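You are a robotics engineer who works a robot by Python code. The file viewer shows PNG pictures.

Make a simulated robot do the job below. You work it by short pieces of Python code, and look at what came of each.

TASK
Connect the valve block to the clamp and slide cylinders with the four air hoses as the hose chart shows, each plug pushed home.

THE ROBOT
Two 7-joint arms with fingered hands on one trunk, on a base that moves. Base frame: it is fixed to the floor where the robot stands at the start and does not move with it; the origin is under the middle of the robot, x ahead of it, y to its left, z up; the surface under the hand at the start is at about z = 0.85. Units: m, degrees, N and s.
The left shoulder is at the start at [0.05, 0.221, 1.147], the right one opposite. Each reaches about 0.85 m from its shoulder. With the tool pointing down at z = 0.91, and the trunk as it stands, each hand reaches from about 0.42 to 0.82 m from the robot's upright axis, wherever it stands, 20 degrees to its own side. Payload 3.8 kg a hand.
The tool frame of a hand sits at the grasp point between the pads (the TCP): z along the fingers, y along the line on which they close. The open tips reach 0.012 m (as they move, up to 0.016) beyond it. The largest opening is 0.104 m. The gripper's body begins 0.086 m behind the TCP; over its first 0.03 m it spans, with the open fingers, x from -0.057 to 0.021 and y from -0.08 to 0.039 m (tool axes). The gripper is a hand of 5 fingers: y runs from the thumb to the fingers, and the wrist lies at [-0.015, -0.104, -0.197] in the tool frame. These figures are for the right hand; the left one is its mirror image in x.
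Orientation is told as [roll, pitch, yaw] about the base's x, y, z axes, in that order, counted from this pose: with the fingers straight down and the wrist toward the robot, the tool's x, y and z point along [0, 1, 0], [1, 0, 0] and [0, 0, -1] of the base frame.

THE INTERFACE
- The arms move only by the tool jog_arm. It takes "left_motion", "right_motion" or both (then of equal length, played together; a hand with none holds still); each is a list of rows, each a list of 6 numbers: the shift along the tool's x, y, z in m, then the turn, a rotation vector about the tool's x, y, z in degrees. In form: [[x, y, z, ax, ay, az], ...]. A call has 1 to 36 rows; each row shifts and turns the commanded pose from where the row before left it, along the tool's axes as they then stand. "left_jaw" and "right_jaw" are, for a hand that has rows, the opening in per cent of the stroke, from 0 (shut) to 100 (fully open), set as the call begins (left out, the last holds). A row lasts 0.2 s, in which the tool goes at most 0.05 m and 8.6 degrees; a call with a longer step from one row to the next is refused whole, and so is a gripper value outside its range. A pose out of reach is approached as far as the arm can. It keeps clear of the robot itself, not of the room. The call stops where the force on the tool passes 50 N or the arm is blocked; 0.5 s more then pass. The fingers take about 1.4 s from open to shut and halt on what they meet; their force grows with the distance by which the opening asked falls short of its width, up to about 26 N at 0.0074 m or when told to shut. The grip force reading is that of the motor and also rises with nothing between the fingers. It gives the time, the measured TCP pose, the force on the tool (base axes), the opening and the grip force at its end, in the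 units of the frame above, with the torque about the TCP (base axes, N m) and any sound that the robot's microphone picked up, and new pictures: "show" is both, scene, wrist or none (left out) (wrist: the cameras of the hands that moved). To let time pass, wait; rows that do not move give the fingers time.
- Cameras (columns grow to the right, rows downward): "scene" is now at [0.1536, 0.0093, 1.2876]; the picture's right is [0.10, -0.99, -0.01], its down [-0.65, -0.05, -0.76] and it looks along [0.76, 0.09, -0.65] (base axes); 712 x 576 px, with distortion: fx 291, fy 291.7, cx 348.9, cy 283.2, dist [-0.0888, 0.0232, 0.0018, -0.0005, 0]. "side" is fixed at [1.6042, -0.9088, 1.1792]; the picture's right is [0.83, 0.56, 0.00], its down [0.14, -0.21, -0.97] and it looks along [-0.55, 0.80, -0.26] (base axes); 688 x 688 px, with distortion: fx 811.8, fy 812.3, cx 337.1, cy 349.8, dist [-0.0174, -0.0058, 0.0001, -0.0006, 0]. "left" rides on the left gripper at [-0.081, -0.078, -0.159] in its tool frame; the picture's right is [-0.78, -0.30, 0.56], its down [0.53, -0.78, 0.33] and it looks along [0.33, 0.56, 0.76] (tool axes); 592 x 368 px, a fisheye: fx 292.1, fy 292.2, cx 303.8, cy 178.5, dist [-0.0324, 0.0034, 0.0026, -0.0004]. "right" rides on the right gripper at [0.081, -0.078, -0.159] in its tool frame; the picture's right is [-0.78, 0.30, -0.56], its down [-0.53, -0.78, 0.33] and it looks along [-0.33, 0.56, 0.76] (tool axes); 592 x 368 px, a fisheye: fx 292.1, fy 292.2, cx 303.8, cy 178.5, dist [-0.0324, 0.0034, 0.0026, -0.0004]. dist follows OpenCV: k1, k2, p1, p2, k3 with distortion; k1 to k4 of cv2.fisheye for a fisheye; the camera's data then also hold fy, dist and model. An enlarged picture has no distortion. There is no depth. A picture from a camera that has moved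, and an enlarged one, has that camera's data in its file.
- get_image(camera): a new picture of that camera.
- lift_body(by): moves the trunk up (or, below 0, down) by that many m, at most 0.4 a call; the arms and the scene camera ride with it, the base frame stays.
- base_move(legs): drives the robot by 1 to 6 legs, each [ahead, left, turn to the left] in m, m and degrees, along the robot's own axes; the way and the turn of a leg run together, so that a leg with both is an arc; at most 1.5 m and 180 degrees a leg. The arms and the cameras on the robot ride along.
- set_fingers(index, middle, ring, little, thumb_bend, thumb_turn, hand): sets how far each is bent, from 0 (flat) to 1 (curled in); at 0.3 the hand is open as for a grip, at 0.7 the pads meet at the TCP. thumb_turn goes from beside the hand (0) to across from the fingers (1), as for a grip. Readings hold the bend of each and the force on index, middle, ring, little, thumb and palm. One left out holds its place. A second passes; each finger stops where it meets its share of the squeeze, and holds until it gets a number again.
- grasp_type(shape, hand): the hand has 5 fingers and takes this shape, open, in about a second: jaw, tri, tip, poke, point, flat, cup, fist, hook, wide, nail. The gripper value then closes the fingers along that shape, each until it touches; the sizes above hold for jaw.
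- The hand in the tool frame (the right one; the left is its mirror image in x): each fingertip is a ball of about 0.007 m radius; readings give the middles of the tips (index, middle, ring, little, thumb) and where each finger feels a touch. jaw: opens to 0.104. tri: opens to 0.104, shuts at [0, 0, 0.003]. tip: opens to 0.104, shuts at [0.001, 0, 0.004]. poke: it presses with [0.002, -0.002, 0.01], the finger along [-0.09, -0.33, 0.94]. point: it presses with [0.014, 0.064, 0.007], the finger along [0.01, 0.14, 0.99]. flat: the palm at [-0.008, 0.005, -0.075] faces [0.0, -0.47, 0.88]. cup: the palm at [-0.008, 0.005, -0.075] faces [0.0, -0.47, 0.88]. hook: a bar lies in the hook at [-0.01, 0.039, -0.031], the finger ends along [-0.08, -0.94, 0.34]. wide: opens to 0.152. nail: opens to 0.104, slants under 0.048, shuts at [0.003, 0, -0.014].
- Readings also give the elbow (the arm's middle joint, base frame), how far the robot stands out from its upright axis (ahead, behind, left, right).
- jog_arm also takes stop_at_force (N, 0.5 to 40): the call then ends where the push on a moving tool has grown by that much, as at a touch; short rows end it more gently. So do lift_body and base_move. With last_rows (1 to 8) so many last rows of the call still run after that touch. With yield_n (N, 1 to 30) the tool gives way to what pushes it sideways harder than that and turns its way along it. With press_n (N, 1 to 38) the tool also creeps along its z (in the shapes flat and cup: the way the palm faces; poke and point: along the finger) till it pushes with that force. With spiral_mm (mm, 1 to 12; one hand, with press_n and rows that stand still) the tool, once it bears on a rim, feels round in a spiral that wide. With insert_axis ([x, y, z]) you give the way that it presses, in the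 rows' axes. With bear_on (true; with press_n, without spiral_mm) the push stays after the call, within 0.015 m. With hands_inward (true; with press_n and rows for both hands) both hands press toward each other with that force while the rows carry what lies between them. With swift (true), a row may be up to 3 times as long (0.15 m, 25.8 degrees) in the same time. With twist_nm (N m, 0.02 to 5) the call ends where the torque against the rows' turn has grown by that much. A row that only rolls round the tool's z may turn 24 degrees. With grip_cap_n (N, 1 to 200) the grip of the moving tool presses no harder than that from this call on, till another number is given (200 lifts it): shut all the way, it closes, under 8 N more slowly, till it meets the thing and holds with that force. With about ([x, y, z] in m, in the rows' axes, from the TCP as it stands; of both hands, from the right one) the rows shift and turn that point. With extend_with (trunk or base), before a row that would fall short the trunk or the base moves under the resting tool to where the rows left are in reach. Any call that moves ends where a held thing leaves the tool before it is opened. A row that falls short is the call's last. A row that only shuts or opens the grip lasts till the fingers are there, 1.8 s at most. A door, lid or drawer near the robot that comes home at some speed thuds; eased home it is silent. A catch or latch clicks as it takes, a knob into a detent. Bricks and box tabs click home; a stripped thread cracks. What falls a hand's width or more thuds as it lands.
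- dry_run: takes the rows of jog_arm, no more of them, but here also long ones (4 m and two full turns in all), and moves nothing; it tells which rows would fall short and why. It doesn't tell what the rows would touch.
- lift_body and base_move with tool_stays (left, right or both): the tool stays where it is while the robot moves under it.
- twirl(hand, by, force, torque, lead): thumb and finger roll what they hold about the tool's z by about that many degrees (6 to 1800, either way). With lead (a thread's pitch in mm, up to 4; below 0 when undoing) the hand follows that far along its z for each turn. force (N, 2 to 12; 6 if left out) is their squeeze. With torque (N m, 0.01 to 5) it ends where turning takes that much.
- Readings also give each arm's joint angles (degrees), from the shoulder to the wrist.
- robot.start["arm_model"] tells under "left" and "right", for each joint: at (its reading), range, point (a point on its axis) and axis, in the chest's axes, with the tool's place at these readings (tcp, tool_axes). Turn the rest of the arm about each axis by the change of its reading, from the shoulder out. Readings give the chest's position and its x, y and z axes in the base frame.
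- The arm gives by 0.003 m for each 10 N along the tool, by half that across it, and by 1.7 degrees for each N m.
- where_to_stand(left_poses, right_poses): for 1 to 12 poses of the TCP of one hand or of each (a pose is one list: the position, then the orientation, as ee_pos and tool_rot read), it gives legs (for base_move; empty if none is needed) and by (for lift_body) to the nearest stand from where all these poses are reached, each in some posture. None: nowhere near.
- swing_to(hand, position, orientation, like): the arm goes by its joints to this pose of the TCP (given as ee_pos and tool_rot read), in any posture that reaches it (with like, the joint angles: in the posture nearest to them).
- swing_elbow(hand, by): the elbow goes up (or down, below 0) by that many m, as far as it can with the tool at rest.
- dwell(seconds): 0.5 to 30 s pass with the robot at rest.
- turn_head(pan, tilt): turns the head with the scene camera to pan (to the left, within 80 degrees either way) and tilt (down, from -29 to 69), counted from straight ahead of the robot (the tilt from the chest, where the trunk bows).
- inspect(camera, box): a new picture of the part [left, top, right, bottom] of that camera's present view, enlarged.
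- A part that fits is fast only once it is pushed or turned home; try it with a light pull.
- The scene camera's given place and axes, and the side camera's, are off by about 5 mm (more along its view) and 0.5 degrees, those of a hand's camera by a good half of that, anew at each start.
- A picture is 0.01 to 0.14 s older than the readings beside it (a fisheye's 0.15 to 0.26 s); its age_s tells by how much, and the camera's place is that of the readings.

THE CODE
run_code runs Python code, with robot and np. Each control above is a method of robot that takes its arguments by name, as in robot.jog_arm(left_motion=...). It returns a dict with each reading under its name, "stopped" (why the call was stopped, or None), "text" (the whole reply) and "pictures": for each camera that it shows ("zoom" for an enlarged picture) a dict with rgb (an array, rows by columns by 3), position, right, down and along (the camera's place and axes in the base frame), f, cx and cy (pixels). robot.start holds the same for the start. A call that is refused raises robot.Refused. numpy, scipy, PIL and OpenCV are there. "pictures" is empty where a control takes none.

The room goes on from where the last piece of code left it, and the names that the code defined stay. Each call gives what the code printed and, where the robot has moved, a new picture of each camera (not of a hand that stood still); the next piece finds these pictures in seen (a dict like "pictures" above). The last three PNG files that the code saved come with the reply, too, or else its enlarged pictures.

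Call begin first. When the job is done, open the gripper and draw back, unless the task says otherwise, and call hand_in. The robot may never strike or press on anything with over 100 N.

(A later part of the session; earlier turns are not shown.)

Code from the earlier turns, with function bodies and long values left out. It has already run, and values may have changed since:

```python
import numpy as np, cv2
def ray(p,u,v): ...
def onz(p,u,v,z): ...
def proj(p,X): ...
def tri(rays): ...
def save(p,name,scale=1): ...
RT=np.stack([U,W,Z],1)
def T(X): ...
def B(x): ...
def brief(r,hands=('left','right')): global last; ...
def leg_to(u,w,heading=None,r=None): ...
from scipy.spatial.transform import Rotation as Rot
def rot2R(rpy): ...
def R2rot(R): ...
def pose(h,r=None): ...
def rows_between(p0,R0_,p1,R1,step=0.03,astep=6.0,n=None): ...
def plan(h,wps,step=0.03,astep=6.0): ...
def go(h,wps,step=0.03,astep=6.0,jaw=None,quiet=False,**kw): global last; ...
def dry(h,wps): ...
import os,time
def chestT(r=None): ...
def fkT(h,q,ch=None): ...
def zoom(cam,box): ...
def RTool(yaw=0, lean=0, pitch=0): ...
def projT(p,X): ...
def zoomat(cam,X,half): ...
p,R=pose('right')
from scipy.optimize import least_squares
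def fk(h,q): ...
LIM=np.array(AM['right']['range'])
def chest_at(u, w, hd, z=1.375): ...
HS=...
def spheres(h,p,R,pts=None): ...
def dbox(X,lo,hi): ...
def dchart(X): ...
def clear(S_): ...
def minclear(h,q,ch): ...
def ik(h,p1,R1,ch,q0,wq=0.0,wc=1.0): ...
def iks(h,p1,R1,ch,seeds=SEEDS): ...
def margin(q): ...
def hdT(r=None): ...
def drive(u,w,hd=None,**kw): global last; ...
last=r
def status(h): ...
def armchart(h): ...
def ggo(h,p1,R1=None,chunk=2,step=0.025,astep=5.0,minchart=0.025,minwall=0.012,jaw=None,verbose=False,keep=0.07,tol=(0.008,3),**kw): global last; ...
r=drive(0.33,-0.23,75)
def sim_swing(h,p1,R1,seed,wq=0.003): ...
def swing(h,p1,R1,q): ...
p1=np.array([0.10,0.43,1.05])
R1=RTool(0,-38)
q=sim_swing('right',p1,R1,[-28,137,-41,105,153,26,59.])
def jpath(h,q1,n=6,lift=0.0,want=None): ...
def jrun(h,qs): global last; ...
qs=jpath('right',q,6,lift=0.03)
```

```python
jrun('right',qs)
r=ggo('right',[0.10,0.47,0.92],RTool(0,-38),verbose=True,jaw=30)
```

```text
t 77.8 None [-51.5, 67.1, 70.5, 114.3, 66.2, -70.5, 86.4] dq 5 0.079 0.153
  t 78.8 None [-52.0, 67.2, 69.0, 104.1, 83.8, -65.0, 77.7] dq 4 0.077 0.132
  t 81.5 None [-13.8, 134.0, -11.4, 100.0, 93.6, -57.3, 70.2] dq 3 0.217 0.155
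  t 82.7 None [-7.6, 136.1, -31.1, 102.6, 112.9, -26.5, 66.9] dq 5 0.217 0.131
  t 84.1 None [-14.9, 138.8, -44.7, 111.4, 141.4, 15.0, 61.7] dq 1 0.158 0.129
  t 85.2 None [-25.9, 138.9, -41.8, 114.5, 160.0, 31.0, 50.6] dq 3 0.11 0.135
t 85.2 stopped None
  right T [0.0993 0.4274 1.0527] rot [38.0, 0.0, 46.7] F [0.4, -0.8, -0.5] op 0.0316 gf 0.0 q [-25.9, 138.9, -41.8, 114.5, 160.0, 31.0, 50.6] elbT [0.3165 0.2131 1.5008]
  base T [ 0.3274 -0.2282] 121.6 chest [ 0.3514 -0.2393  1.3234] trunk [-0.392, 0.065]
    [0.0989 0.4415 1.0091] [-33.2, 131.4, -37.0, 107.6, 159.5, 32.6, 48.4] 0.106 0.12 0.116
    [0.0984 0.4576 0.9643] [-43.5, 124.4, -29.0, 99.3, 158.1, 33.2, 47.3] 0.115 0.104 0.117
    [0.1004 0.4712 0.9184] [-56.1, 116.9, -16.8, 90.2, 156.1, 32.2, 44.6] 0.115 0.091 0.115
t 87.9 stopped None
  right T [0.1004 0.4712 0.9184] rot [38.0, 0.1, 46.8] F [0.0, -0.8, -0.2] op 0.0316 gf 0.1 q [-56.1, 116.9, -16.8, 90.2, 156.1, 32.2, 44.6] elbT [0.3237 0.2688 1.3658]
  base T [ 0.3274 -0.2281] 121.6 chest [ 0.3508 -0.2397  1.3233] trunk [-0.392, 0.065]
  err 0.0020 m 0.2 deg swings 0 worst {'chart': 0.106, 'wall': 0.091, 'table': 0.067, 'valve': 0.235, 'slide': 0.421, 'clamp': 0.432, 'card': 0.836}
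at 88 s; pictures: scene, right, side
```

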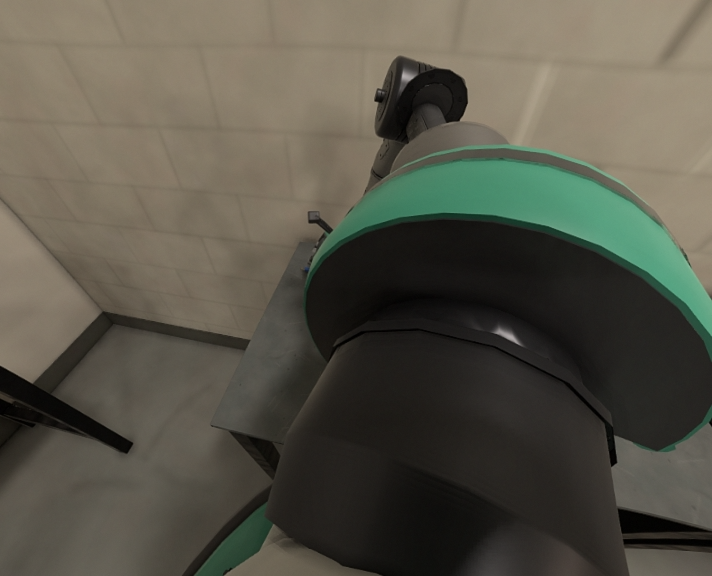

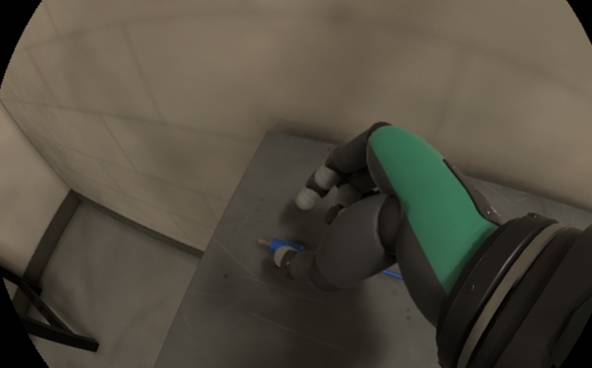

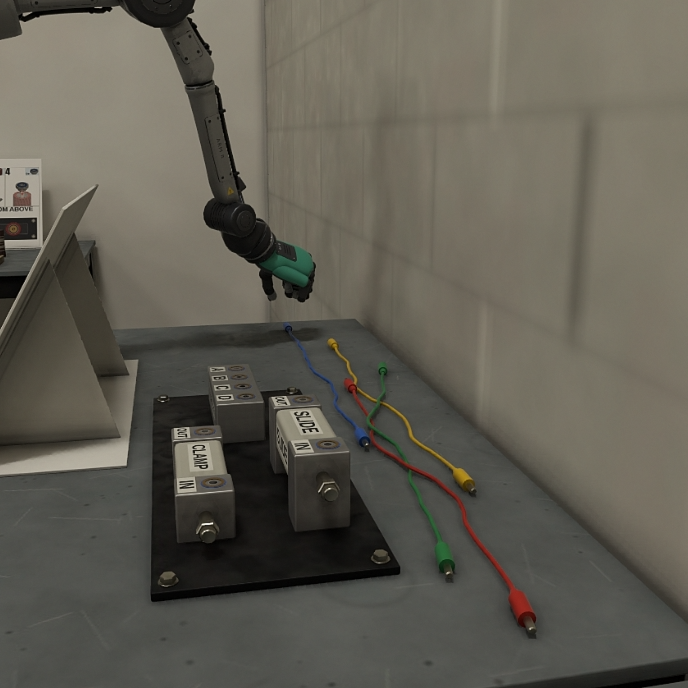

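```python
r=ggo('right',[0.095,0.471,0.882],RTool(0,-38),verbose=True)
def tips(h):
    p,R=pose(h); return np.array(last[h+'_fingertips'])@R.T+p
def mark(z,Xs,col=(255,0,255),rad=2,im=None):
    im=z['rgb'].copy() if im is None else im
    for X in np.atleast_2d(Xs):
        u,v=projT(z,X); cv2.circle(im,(int(round(u)),int(round(v))),rad,col,-1)
    return im
p,R=pose('right')
zh=zoomat('right',p+[0,0,-0.012],50); zs=zoomat('side',p+[0,0,-0.012],57)
save(mark(zh,np.vstack([tips('right')[[0,4]],p])),'a.png'); save(mark(zs,np.vstack([tips('right')[[0,4]],p])),'b.png')
```

```text
[0.0945 0.469  0.8923] [-61.5, 109.0, -4.9, 87.0, 159.5, 30.3, 32.3] 0.108 0.093 0.108
t 88.7 stopped None
  right T [0.0945 0.469  0.8923] rot [38.2, 0.0, 46.4] F [0.4, 0.1, 1.0] op 0.0316 gf 0.1 q [-61.5, 109.0, -4.9, 87.0, 159.5, 30.3, 32.3] elbT [0.3517 0.277  1.3333]
  base T [ 0.3274 -0.2281] 121.6 chest [ 0.3508 -0.2398  1.314 ] trunk [-0.392, 0.065]
  err 0.0105 m 0.3 deg swings 0 worst {'chart': 0.108, 'wall': 0.093, 'table': 0.041, 'valve': 0.226, 'slide': 0.419, 'clamp': 0.429, 'card': 0.801}
time: 88.7
left_ee_pos: [-0.0232, -0.1914, 1.2338]
left_tool_rot: [0.1, 0.1, 121.4]
left_ft_force: [-0.1, -0.7, -0.4]
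left_moment: [0.01, 0.0, -0.02]
left_opening: 0.0379
left_grasp_force: 0.0
left_shape: tip
left_bend: [0.54, 0.93, 0.95, 0.96, 0.55, 1.0]
left_finger forces: [0.1, 0.1, 0.0, 0.0, 0.0, 0.1]
left_fingertips: [[-0.0003, 0.0268, 0.0041], [0.0088, -0.0039, -0.0467], [0.0246, -0.0074, -0.055], [0.0367, -0.0078, -0.0627], [0.0004, -0.0286, 0.0031]]
left_joint angles: [97.6, 64.4, -77.9, 111.7, 72.4, -80.6, 47.3]
left_elbow: [-0.0498, -0.5984, 1.3391]
right_ee_pos: [0.7534, 0.1774, 0.8
Traceback (most recent call last):
  File "code26", line 2, in <module>
    r=ggo('right',[0.095,0.471,0.882],RTool(0,-38),verbose=True)
  File "code22", line 25, in ggo
    if ep>tol[0] or ea>tol[1]: print(r['text'][:600]); raise RuntimeError('fell short')
                                                       ^^^^^^^^^^^^^^^^^^^^^^^^^^^^^^^^
RuntimeError: fell short
at 89 s; pictures: scene, right, side
```

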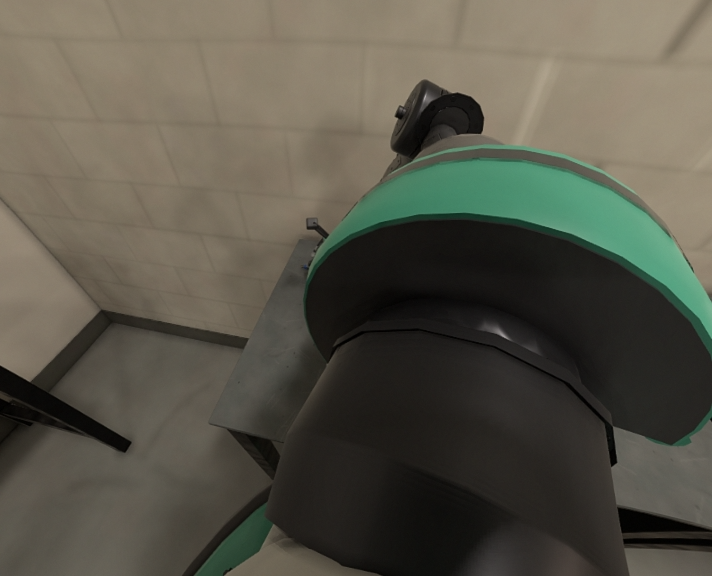

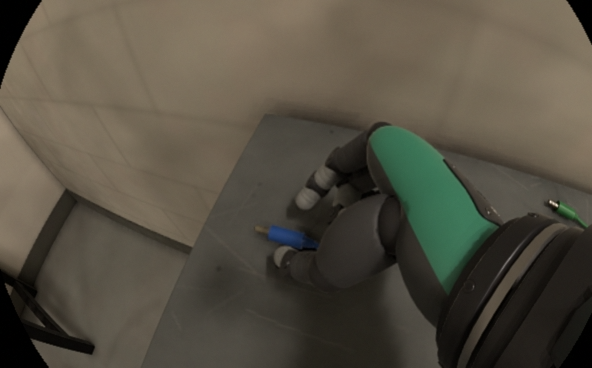

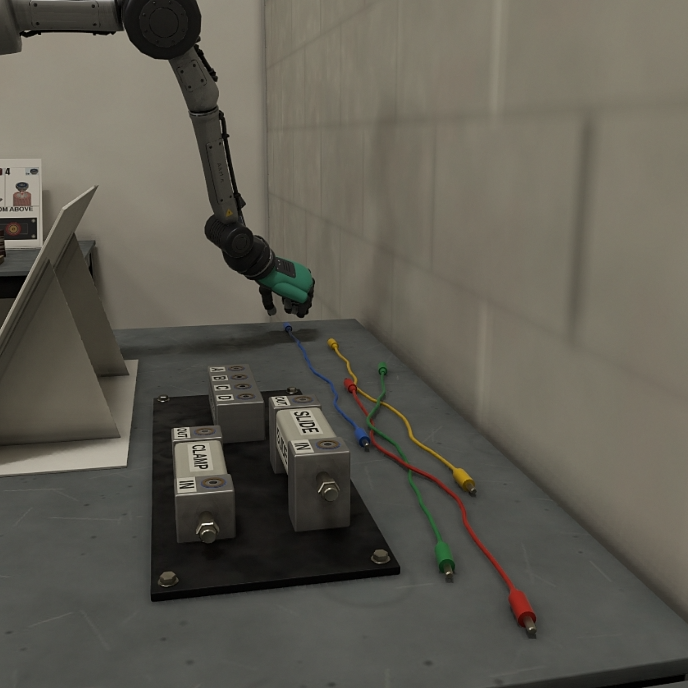

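```python
def tips(h):
    p,R=pose(h); return np.array(last[h+'_fingertips'])@R.T+p
def mark(z,Xs,col=(255,0,255),rad=2,im=None):
    im=z['rgb'].copy() if im is None else im
    for X in np.atleast_2d(Xs):
        u,v=projT(z,X); cv2.circle(im,(int(round(u)),int(round(v))),rad,col,-1)
    return im
def jac(h,q,ch):
    p,R,pts,axs=fkT(h,q,ch)
    return p,R,pts,np.vstack([np.cross(axs,p-pts).T,axs.T*0.2])
def nik(h,p1,R1,ch,q,it=30):
    q=np.array(q,float)
    for i in range(it):
        p,R,pts,J=jac(h,q,ch); e=np.r_[p1-p,Rot.from_matrix(R1@R.T).as_rotvec()*0.2]
        if np.linalg.norm(e)<2e-4: return q,True
        dq=J.T@np.linalg.solve(J@J.T+1e-5*np.eye(6),e); dq*=min(1,0.4/np.abs(dq).max()); q=q+np.degrees(dq)
    return q,False
def family(h,p1,R1,ch,seeds=None,show=True,minm=5,every=4):
    p1=np.array(p1,float); sols=[]
    rng=np.random.default_rng(0)
    for i in range(seeds or 120):
        q,ok=nik(h,p1,R1,ch,LIM[:,0]+rng.random(7)*(LIM[:,1]-LIM[:,0]))
        q=(q+180)%360-180
        if ok and margin(q)>=minm: sols.append(q)
    sols=[(fkT(h,q,ch)[2][3],q) for q in sols]; sols.sort(key=lambda a:-a[0][2])
    out=[]
    for el,q in sols:
        if all(np.abs(q-b).max()>22 for b in out):
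            c=minclear(h,q,ch)
            if min(c['chart'],c['wall'])>0.01:
                out.append(q)
                if show: print('   ',q.round(0),'m',round(margin(q)),'el',el.round(2),c['chart'],c['wall'])
    return out
t0=time.time()
fam=family('right',[0.09,0.475,0.857],RTool(0,-38),chestT(),300); print(time.time()-t0)
for b in [(0.27,-0.23,60,1.30),(0.22,-0.25,60,1.28)]:
    print(b); family('right',[0.09,0.475,0.857],RTool(0,-38),chest_at(*b),300)
p,R=pose('right')
zh=zoomat('right',p+[0,0,-0.016],50); zs=zoomat('side',p+[0,0,-0.016],57)
save(mark(zh,np.vstack([tips('right')[[0,4]],p])),'a.png'); save(mark(zs,np.vstack([tips('right')[[0,4]],p])),'b.png')
```

```text
[  80.   79. -139.   79.  -20.  -26. -162.] m 8 el [0.38 0.28 1.28] 0.097 0.087
    [ 81.  19. 140.  79. -14. -48. -71.] m 7 el [0.15 0.16 1.25] 0.046 0.087
    [ -5.  79. -38.  79.  -9. -23. 167.] m 5 el [0.43 0.26 1.24] 0.067 0.087
    [-21.  67.  -8.  79.   3. -22. 138.] m 34 el [0.46 0.24 1.19] 0.019 0.087
    [ 63.   5. 118.  79.  -4. -51. -44.] m 28 el [0.14 0.1  1.17] 0.018 0.087
3.6245710849761963
(0.27, -0.23, 60, 1.3)
    [ 86.   6. 137.  80. -17. -49. -70.] m 10 el [0.14 0.16 1.24] 0.047 0.087
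    [  57.   75. -100.   80.   -8.  -21.  167.] m 5 el [0.43 0.25 1.23] 0.063 0.087
    [ 32.  74. -68.  80.  -1. -21. 150.] m 22 el [0.44 0.24 1.21] 0.038 0.087
    [ 16.  71. -46.  80.   6. -21. 136.] m 36 el [0.45 0.23 1.19] 0.014 0.087
    [ 69.  -6. 114.  80.  -8. -53. -47.] m 17 el [0.13 0.1  1.17] 0.026 0.087
(0.22, -0.25, 60, 1.28)
    [  91.   81. -138.   83.  156.   18.    8.] m 8 el [0.39 0.24 1.25] 0.068 0.087
    [ 41.  83. -81.  83. -11. -16. 166.] m 6 el [0.41 0.23 1.23] 0.047 0.087
    [ 87.  10. 133.  83. -22. -56. -67.] m 14 el [0.1  0.16 1.22] 0.06 0.087
    [ 18.  82. -55.  83.  -5. -16. 156.] m 16 el [0.42 0.22 1.22] 0.035 0.087
    [ -0.  79. -33.  83.   4. -16. 141.] m 31 el [0.43 0.21 1.2 ] 0.018 0.087
    [ 68.  -1. 112.  83.  -9. -61. -45.] m 22 el [0.09 0.1  1.14] 0.045 0.087
    [ 47.  -5.  88.  83.   5. -62. -24.] m 18 el [0.13 0.06 1.07] 0.017 0.087
at 89 s; pictures: a.png, b.png
```

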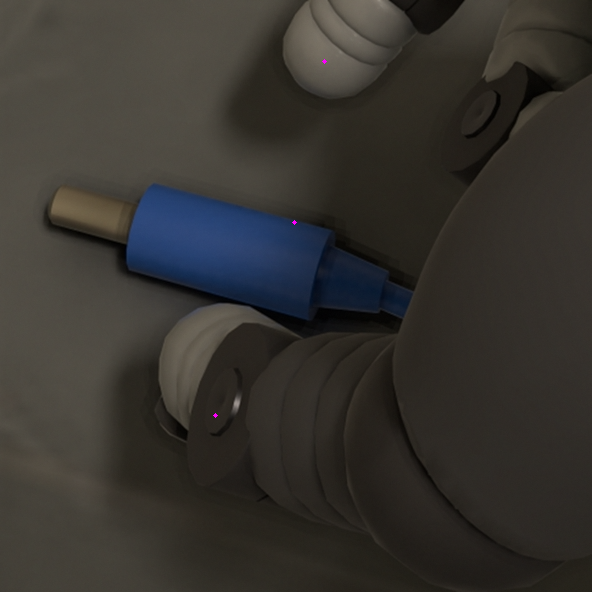

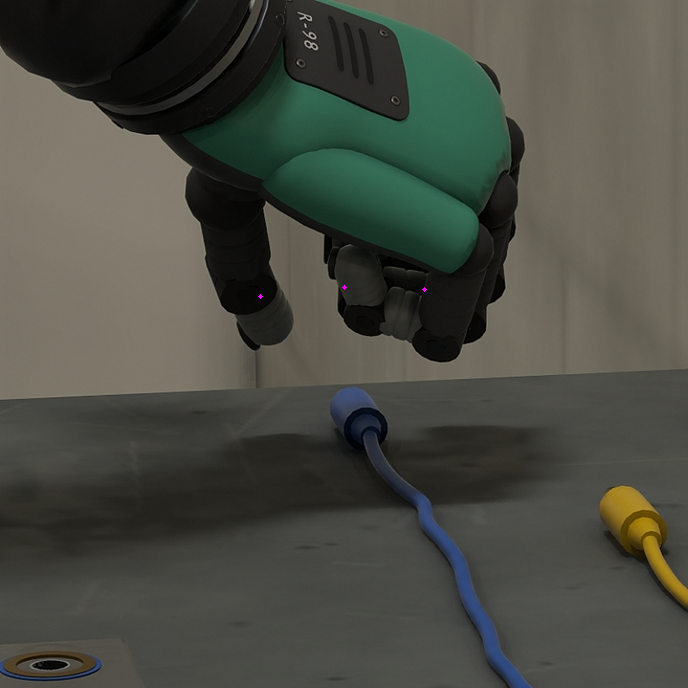

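```python
r=robot.dwell(seconds=0.5); brief(r,('right',))
p,R=pose('right')
zh=zoomat('right',p+[0,0,-0.016],50); zs=zoomat('side',p+[0,0,-0.016],57)
save(mark(zh,np.vstack([tips('right')[[0,4]],p])),'a.png'); save(mark(zs,np.vstack([tips('right')[[0,4]],p])),'b.png')
for n,uv in dict(tip=(50,207),front=(137,228),back=(324,275)).items(): print(n,T(onz(zh,*uv,0.8565)))
print(dry('right',[([0.085,0.475,0.855],None)])['text'])
```

```text
t 89.2 stopped None
  right T [0.0953 0.4708 0.8916] rot [38.2, 0.0, 46.4] F [-1.1, -0.6, 0.0] op 0.0316 gf 0.1 q [-62.0, 109.1, -4.5, 86.9, 159.4, 30.4, 32.5] elbT [0.3531 0.2746 1.332 ]
  base T [ 0.3274 -0.2282] 121.6 chest [ 0.3501 -0.2398  1.3142] trunk [-0.385, 0.072]
tip [0.0536 0.4799 0.8565]
front [0.067  0.4802 0.8565]
back [0.095  0.4806 0.8565]
right hand would fall short: row 1 (row 1: joint 1 at its end (1 is at the shoulder); short by 0.03 m and 0.0 degrees; another posture of the arm reaches the last pose; with extend_with the robot looks for a place from which the rows are in reach)
right fingertips at the last pose, as now bent (base frame): [[0.764, 0.206, 0.853], [0.774, 0.16, 0.887], [0.785, 0.145, 0.883], [0.794, 0.135, 0.881], [0.733, 0.171, 0.853]]
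at 89 s; pictures: scene, side, a.png, b.png
```

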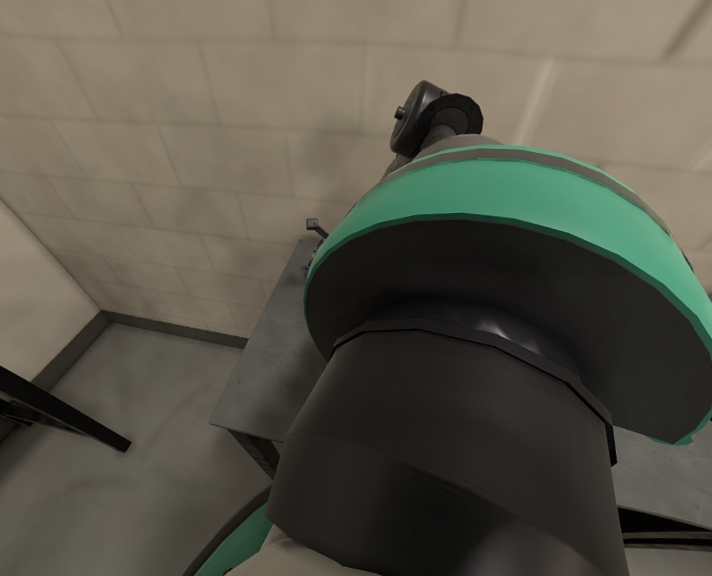

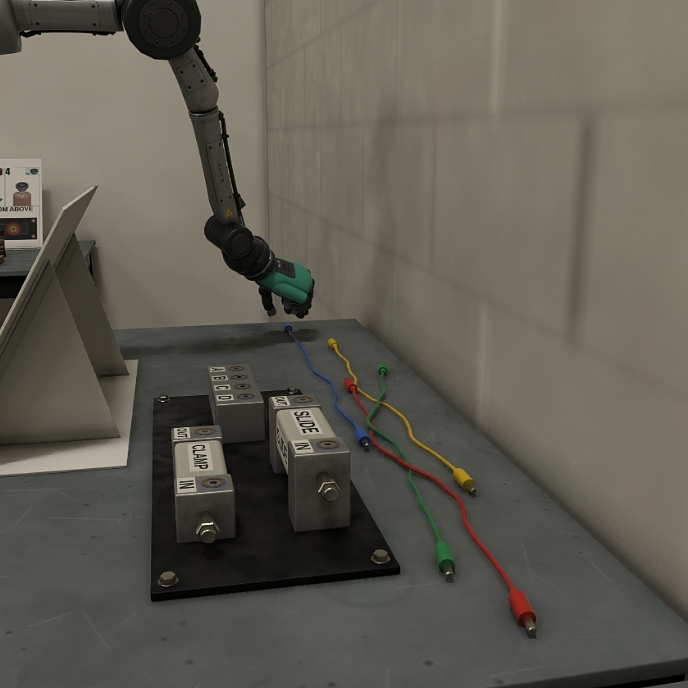

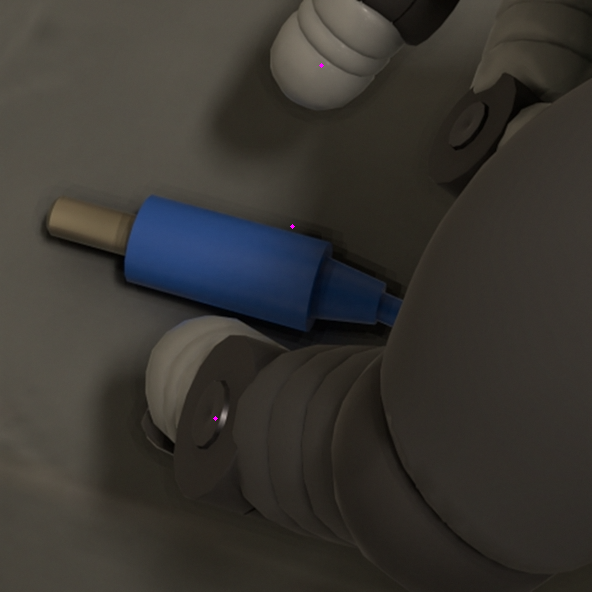

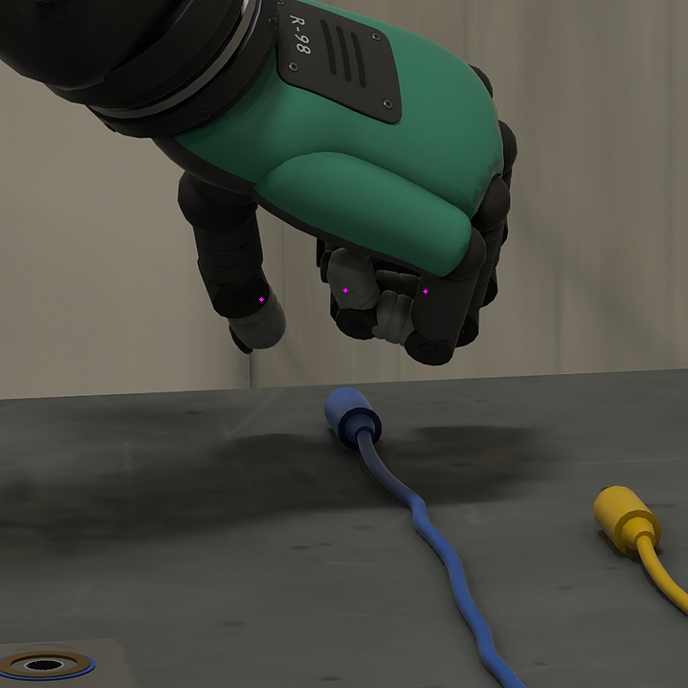

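```python
def chest_at(u,w,hd,z=1.375):
    pit=np.radians(np.interp(z,[1.152,1.32,1.375],[8.1,0.8,0])); off=np.interp(z,[1.152,1.32,1.375],[0.013,-0.024,-0.028])
    a=np.radians(90+hd); Rc=Rot.from_euler('z',a).as_matrix()@Rot.from_euler('y',pit).as_matrix()
    return np.array([u+off*np.cos(a),w+off*np.sin(a),z]),Rc
q0=np.array(last['right_joint angles'])
def best(h,p1,R1,ch,q0):
    def f(q):
        p,R,pts,_=fkT(h,q,ch)
        return np.r_[(p-p1)*1000,np.degrees(Rot.from_matrix(R.T@R1).as_rotvec())*3,np.maximum(0,30-np.minimum(q-LIM[:,0],LIM[:,1]-q))*0.02,(q-q0)*0.001]
    s=least_squares(f,np.clip(q0,LIM[:,0]+1,LIM[:,1]-1),bounds=(LIM[:,0],LIM[:,1]),max_nfev=40); return s.x,np.linalg.norm(s.fun[:6])
for b in [(0.327,-0.228,75,1.26),(0.327,-0.228,75,1.22),(0.327,-0.228,85,1.26),(0.30,-0.228,85,1.26),(0.28,-0.25,85,1.26),(0.28,-0.25,90,1.28)]:
    ch=chest_at(*b); q,e=best('right',np.array([0.083,0.48,0.857]),RTool(0,-38),ch,q0); print(b,q.round(0),round(e,1),round(margin(q)),minclear('right',q,ch)['chart'])
```

```text
(0.327, -0.228, 75, 1.26) [-51. 114. -16.  90. 158.  31.  39.] 0.0 6 0.106
(0.327, -0.228, 75, 1.22) [-37. 121. -30.  97. 156.  31.  46.] 0.0 8 0.09
(0.327, -0.228, 85, 1.26) [-37. 112. -42.  93. 150.  37.  55.] 0.0 14 0.107
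(0.3, -0.228, 85, 1.26) [-38. 114. -46.  95. 145.  40.  62.] 0.0 19 0.107
(0.28, -0.25, 85, 1.26) [-36. 111. -50.  90. 139.  39.  67.] 0.0 25 0.097
(0.28, -0.25, 90, 1.28) [-39. 106. -54.  87. 138.  42.  71.] 0.0 26 0.098
at 89 s; pictures: none, as the robot has not moved
```

```python
r=ggo('right',[0.09,0.47,0.95],RTool(0,-38),tol=(0.02,3))
r=robot.base_move(legs=[[0,0,12]],tool_stays='right'); brief(r,('right',)); print(status('right'))
r=robot.lift_body(by=-0.05,tool_stays='right'); brief(r); print(status('right'))
print(dry('right',[([0.085,0.478,0.855],None)])['text'])
```

```text
t 90.6 stopped None
  right T [0.0888 0.4689 0.9492] rot [37.6, 0.1, 46.7] F [-0.1, 0.3, -0.6] op 0.0316 gf 0.0 q [-39.5, 116.0, -25.2, 95.3, 163.1, 28.5, 32.7] elbT [0.3478 0.2661 1.3849]
  base T [ 0.3274 -0.2283] 121.6 chest [ 0.3513 -0.2401  1.3141] trunk [-0.385, 0.072]
  err 0.0018 m 0.4 deg swings 0 worst {'chart': 0.116, 'wall': 0.093, 'table': 0.078, 'valve': 0.248, 'slide': 0.431, 'clamp': 0.443, 'card': 0.809}
t 92.8 stopped None
  right T [0.0914 0.4703 0.9492] rot [37.4, -0.1, 46.6] F [0.5, -0.6, 0.1] op 0.0316 gf 0.0 q [-23.7, 116.0, -55.7, 99.5, 150.3, 35.2, 53.2] elbT [0.2812 0.265  1.4062]
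  base T [ 0.3273 -0.2345] 133.5 chest [ 0.353  -0.2335  1.3166] trunk [-0.386, 0.07]
{'chart': 0.124, 'wall': 0.092, 'table': 0.099, 'valve': 0.263, 'slide': 0.441, 'clamp': 0.453, 'card': 0.883}
t 94.3 stopped None
  left T [-0.1843 -0.442   1.1835] rot [-0.1, 0.1, 133.3] F [0.1, -0.1, 0.5] op 0.0379 gf 0.0 q [71.3, 58.0, -44.7, 113.4, 62.4, -93.5, 42.8] elbT [ 0.1128 -0.6759  1.2237]
  right T [0.0913 0.4702 0.9499] rot [37.4, -0.1, 46.6] F [-1.7, 0.9, -0.6] op 0.0316 gf 0.1 q [-17.3, 126.0, -62.5, 106.1, 146.3, 33.9, 60.9] elbT [0.2682 0.2459 1.3994]
  base T [ 0.3273 -0.2345] 133.5 chest [ 0.3437 -0.2326  1.2656] trunk [-0.336, 0.12]
{'chart': 0.12, 'wall': 0.092, 'table': 0.1, 'valve': 0.263, 'slide': 0.441, 'clamp': 0.454, 'card': 0.886}
every row is in reach
right fingertips at the last pose, as now bent (base frame): [[0.765, 0.209, 0.852], [0.775, 0.162, 0.886], [0.786, 0.148, 0.883], [0.795, 0.138, 0.881], [0.734, 0.174, 0.852]]
at 94 s; pictures: scene, right, left, side
```

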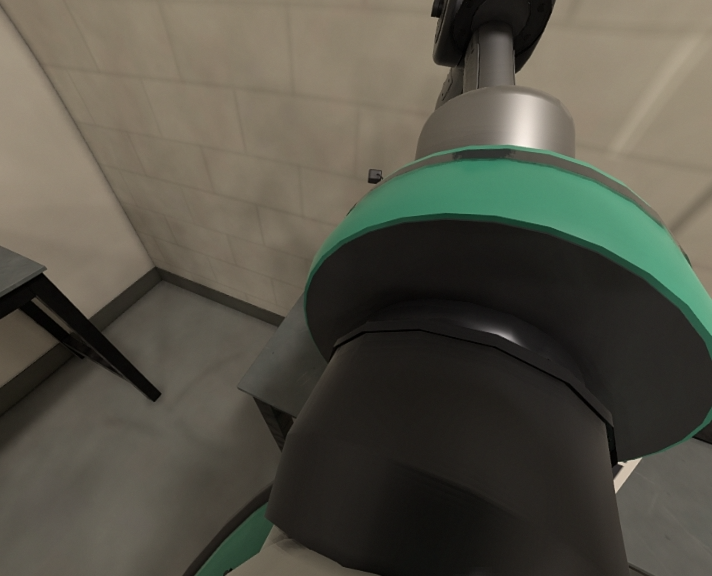

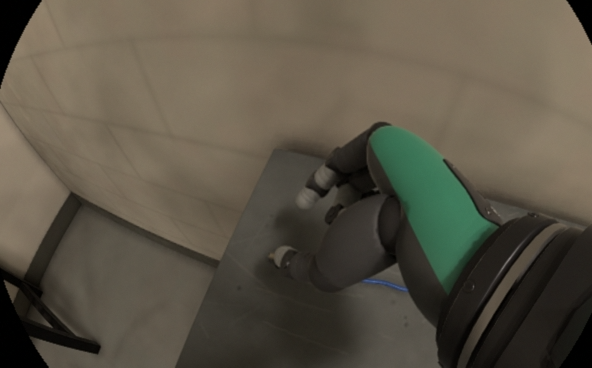

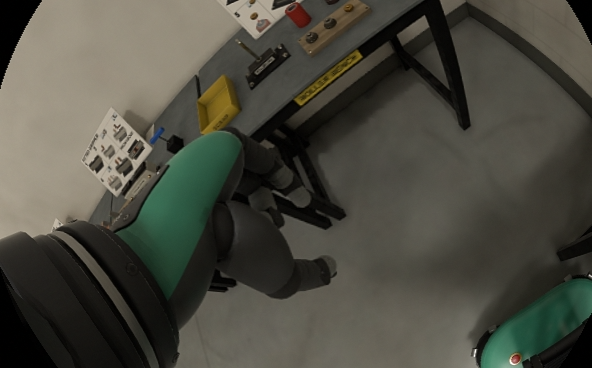

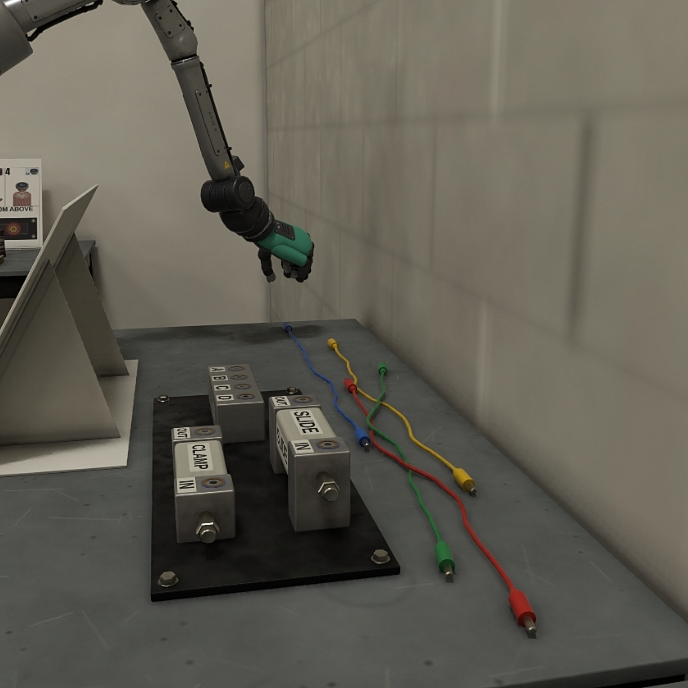

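```python
r=ggo('right',[0.083,0.477,0.878],RTool(0,-38),jaw=26)
def shift(h,d,n=None,step=0.005,**kw):
    global last
    p,R=pose(h); d=np.array(d,float); n=n or max(1,int(np.ceil(np.linalg.norm(d)/step)))
    row=[float(a) for a in R.T@d/n]+[0,0,0]
    r=robot.jog_arm(**{h+'_motion':[row]*n},**kw); last=r; return r
def rest(h,n=3,**kw):
    global last
    r=robot.jog_arm(**{h+'_motion':[[0]*6]*n},**kw); last=r; return r
def FT(h): return np.array(last[h+'_ft_force'])@RT
def hb(h):
    r=last; print('t',r['time'],r['stopped'],pose(h)[0],'F',FT(h).round(1),'op',r[h+'_opening'],'gf',r[h+'_grasp_force'],'ff',r[h+'_finger forces'],'tips',r[h+'_fingertips'][0],r[h+'_fingertips'][4])
r=shift('right',[0,0,-0.025],step=0.002,stop_at_force=2.5); hb('right')
print(r['text'][-1500:])
p,R=pose('right')
zh=zoomat('right',p,50); zs=zoomat('side',p,57)
save(mark(zh,np.vstack([tips('right')[[0,4]],p])),'a.png'); save(mark(zs,np.vstack([tips('right')[[0,4]],p])),'b.png')
```

```text
t 97.1 stopped None
  right T [0.0827 0.4762 0.8765] rot [37.9, 0.1, 46.8] F [0.3, 0.1, -0.2] op 0.0301 gf 0.0 q [-23.1, 111.2, -53.7, 95.2, 149.2, 34.3, 51.7] elbT [0.2827 0.2748 1.329 ]
  base T [ 0.3273 -0.2345] 133.5 chest [ 0.3436 -0.2328  1.2657] trunk [-0.336, 0.12]
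  err 0.0017 m 0.2 deg swings 0 worst {'chart': 0.109, 'wall': 0.085, 'table': 0.026, 'valve': 0.23, 'slide': 0.427, 'clamp': 0.437, 'card': 0.869}
t 99.6 stopped in row 10 (right hand): the force on the tool changed by as much as was asked; the commanded pose now lies on the row's line, as far along as the tool got [0.0837 0.4759 0.8613] F [-0.3  0.4  2.4] op 0.0295 gf 0.1 ff [0.0, 0.0, 0.0, 0.0, 2.3, 0.1] tips [0.0004, 0.0207, 0.0027] [0.0007, -0.0223, 0.0034]
: tip
left_bend: [0.54, 0.93, 0.95, 0.96, 0.55, 1.0]
left_finger forces: [0.0, 0.0, 0.0, 0.0, 0.1, 0.1]
left_fingertips: [[-0.0003, 0.0268, 0.0041], [0.0088, -0.0039, -0.0467], [0.0246, -0.0074, -0.055], [0.0367, -0.0078, -0.0627], [0.0004, -0.0286, 0.0031]]
left_joint angles: [71.3, 58.0, -44.9, 113.4, 62.4, -93.4, 42.8]
left_elbow: [-0.02, -0.667, 1.2237]
right_ee_pos: [0.7503, 0.1898, 0.8613]
right_tool_rot: [37.9, 0.2, 46.8]
right_ft_force: [0.1, 0.5, 2.4]
right_moment: [-0.05, 0.05, 0.0]
right_opening: 0.0295
right_grasp_force: 0.1
right_shape: tip
right_bend: [0.59, 0.93, 0.95, 0.96, 0.6, 1.0]
right_finger forces: [0.0, 0.0, 0.0, 0.0, 2.3, 0.1]
right_fingertips: [[0.0004, 0.0207, 0.0027], [-0.0091, -0.004, -0.0471], [-0.0247, -0.007, -0.0553], [-0.0354, -0.0087, -0.0618], [0.0007, -0.0223, 0.0034]]
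right_touch: [-, -, -, -, [-0.0053, -0.0229, 0.012]]
right_joint angles: [-23.9, 107.9, -51.9, 93.0, 149.5, 34.1, 49.4]
right_elbow: [0.7622, -0.0889, 1.3126]
right joints allow a turn about the tool's z of: [120.0, -110.0]
trunk travel left (down, up): [-0.336, 0.121]
robot x, y, heading: [0.4392, -0.4937, 133.5]
stands out: [0.548, 0.373, 0.537, 0.741]
chest position: [0.4522, -0.5038, 1.2657]
chest axes: [[-0.6861, 0.7264, -0.04], [-0.727, -0.6866, -0.0001], [-0.0275, 0.029, 0.9992]]
head pan, tilt: [-65.0, 45.1]
stopped in row 10 (right hand): the force on the tool changed by as much as was asked; the commanded pose now lies on the row's line, as far along as the tool got
at 100 s; pictures: scene, right, side, a.png, b.png
```

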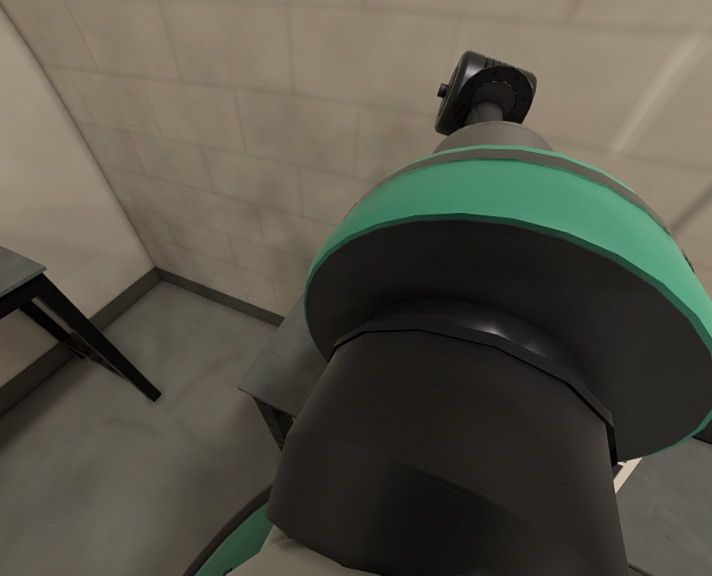

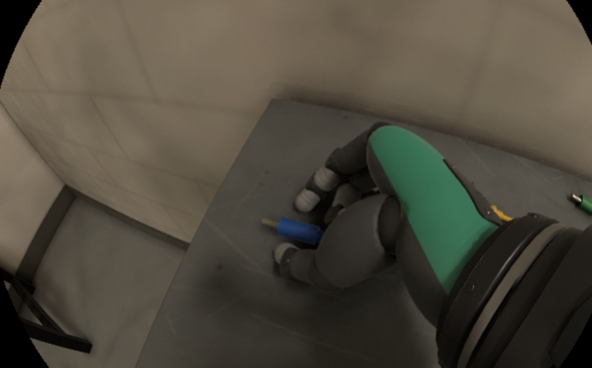

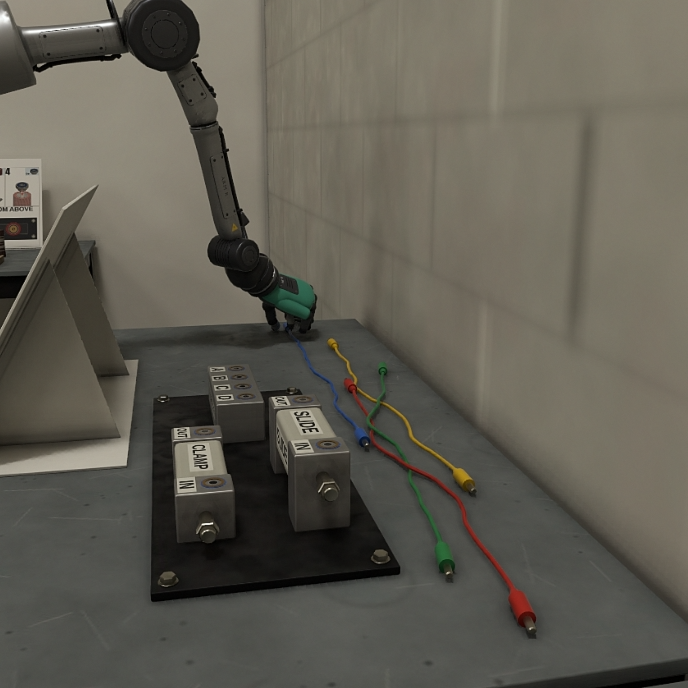

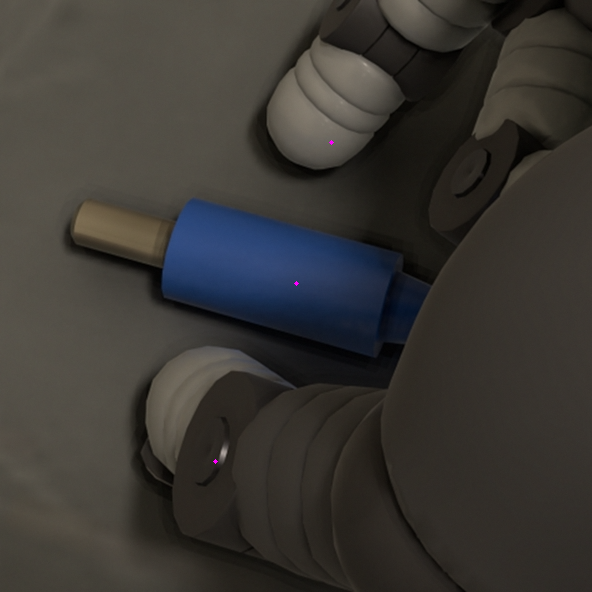

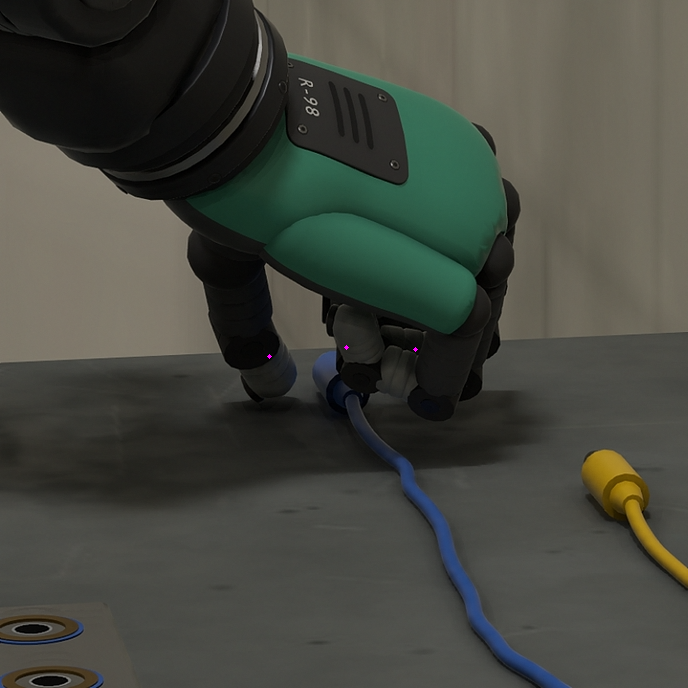

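```python
r=rest('right',6,right_jaw=0,grip_cap_n=8); hb('right'); print(r['right_touch'])
p,R=pose('right')
zh=zoomat('right',p,50); zs=zoomat('side',p,57)
```

```text
t 101.3 None [0.0839 0.4758 0.8609] F [0.8 0.  0.1] op 0.0101 gf 3.9 ff [2.8, 0.0, 0.1, 0.0, 3.1, 0.0] tips [0.0006, 0.0124, 0.0044] [0.0008, -0.0111, 0.0025]
[[-0.0001, 0.0068, 0.0055], None, None, None, [0.0001, -0.0059, 0.0035]]
at 101 s; pictures: scene, right, side, 116_zoom.png, 118_zoom.png
```

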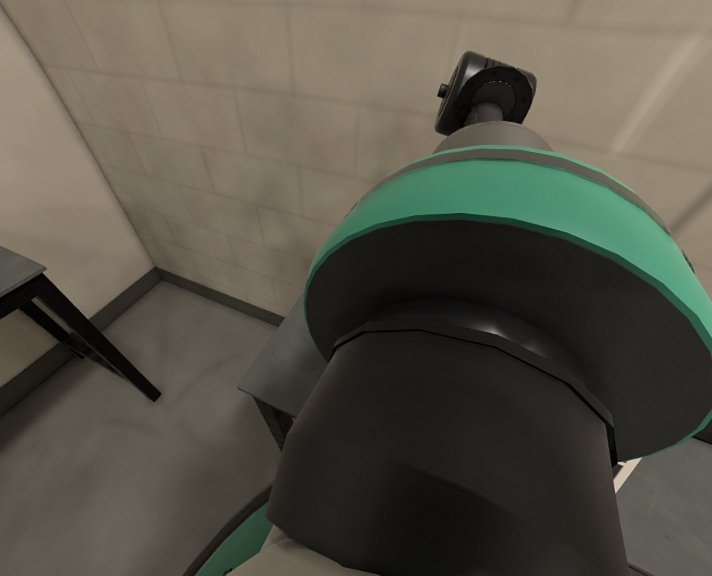

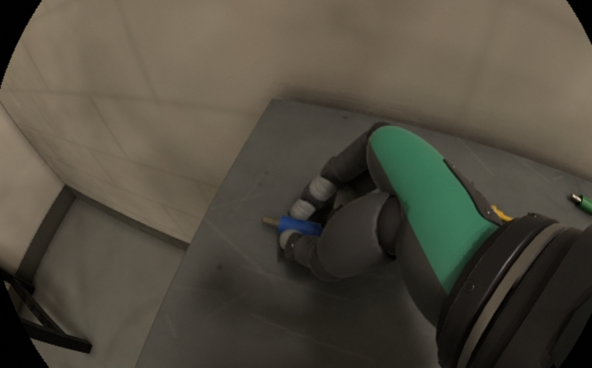

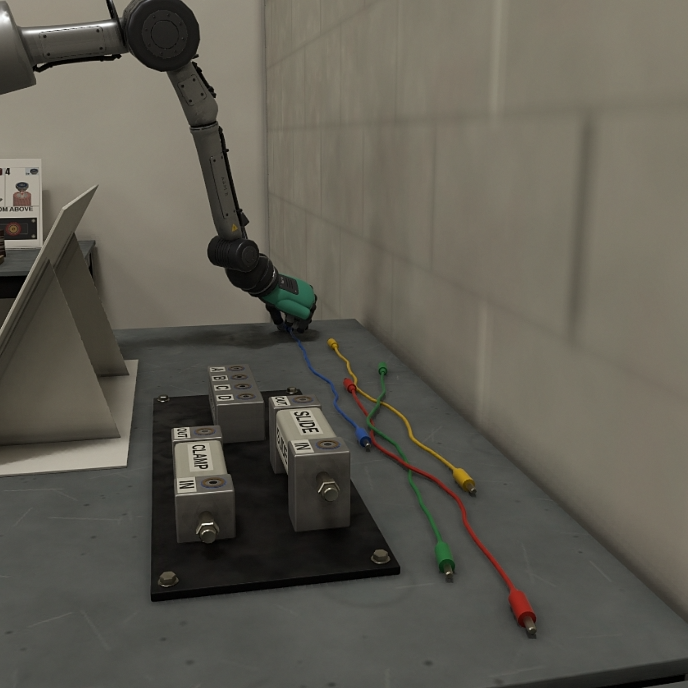

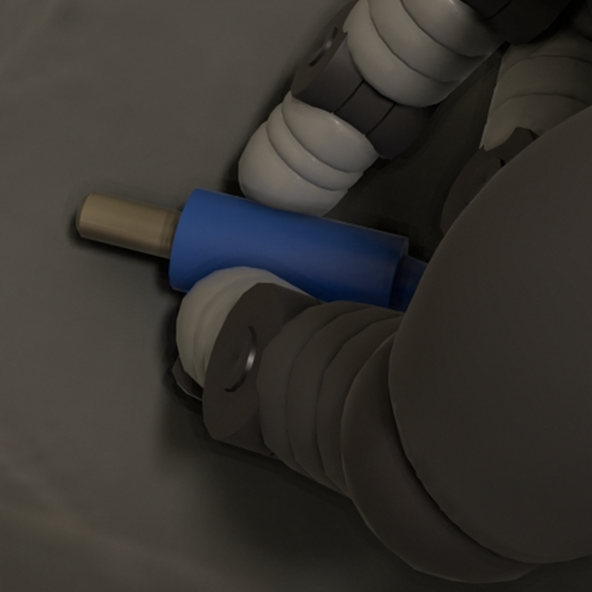

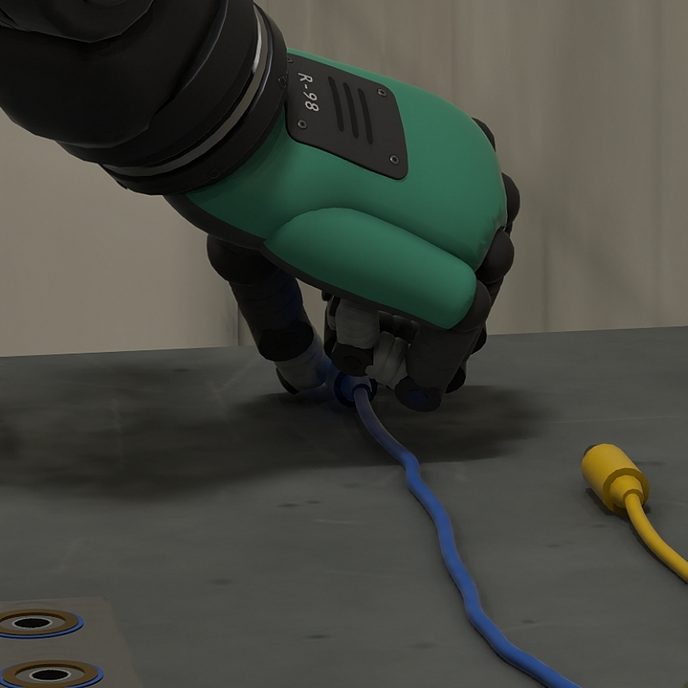

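```python
r=rest('right',5,grip_cap_n=15); hb('right'); print(r['right_touch'])
r=rest('right',5); hb('right'); print(r['right_touch'])
r=shift('right',[0.003,0,0.03],step=0.006); hb('right'); print(r['right_touch'])
p,R=pose('right')
zh=zoomat('right',p,50); zs=zoomat('side',p,57)
```

```text
t 102.4 None [0.0837 0.4757 0.861 ] F [-0.  -0.6  1.2] op 0.0101 gf 6.1 ff [5.4, 0.1, 0.0, 0.0, 6.3, 0.0] tips [0.0006, 0.0124, 0.0044] [0.0008, -0.0111, 0.0025]
[[-0.0003, 0.0065, 0.0043], None, None, None, [0.0006, -0.005, 0.0039]]
t 103.5 None [0.0837 0.4757 0.861 ] F [ 0.3 -0.1  2. ] op 0.0101 gf 6.9 ff [5.4, 0.0, 0.0, 0.1, 6.2, 0.0] tips [0.0006, 0.0124, 0.0044] [0.0008, -0.0111, 0.0025]
[[-0.0003, 0.0064, 0.0034], None, None, None, [0.0005, -0.005, 0.0039]]
t 105.0 None [0.0862 0.4768 0.8914] F [-1.3 -0.2 -0.6] op 0.01 gf 7.0 ff [5.1, 0.1, 0.0, 0.0, 5.2, 0.0] tips [0.0006, 0.0124, 0.0044] [0.0008, -0.0111, 0.0025]
[[0.0013, 0.0073, 0.005], None, None, None, [0.0, -0.0052, 0.0041]]
at 105 s; pictures: scene, right, side, 124_zoom.png, 126_zoom.png
```

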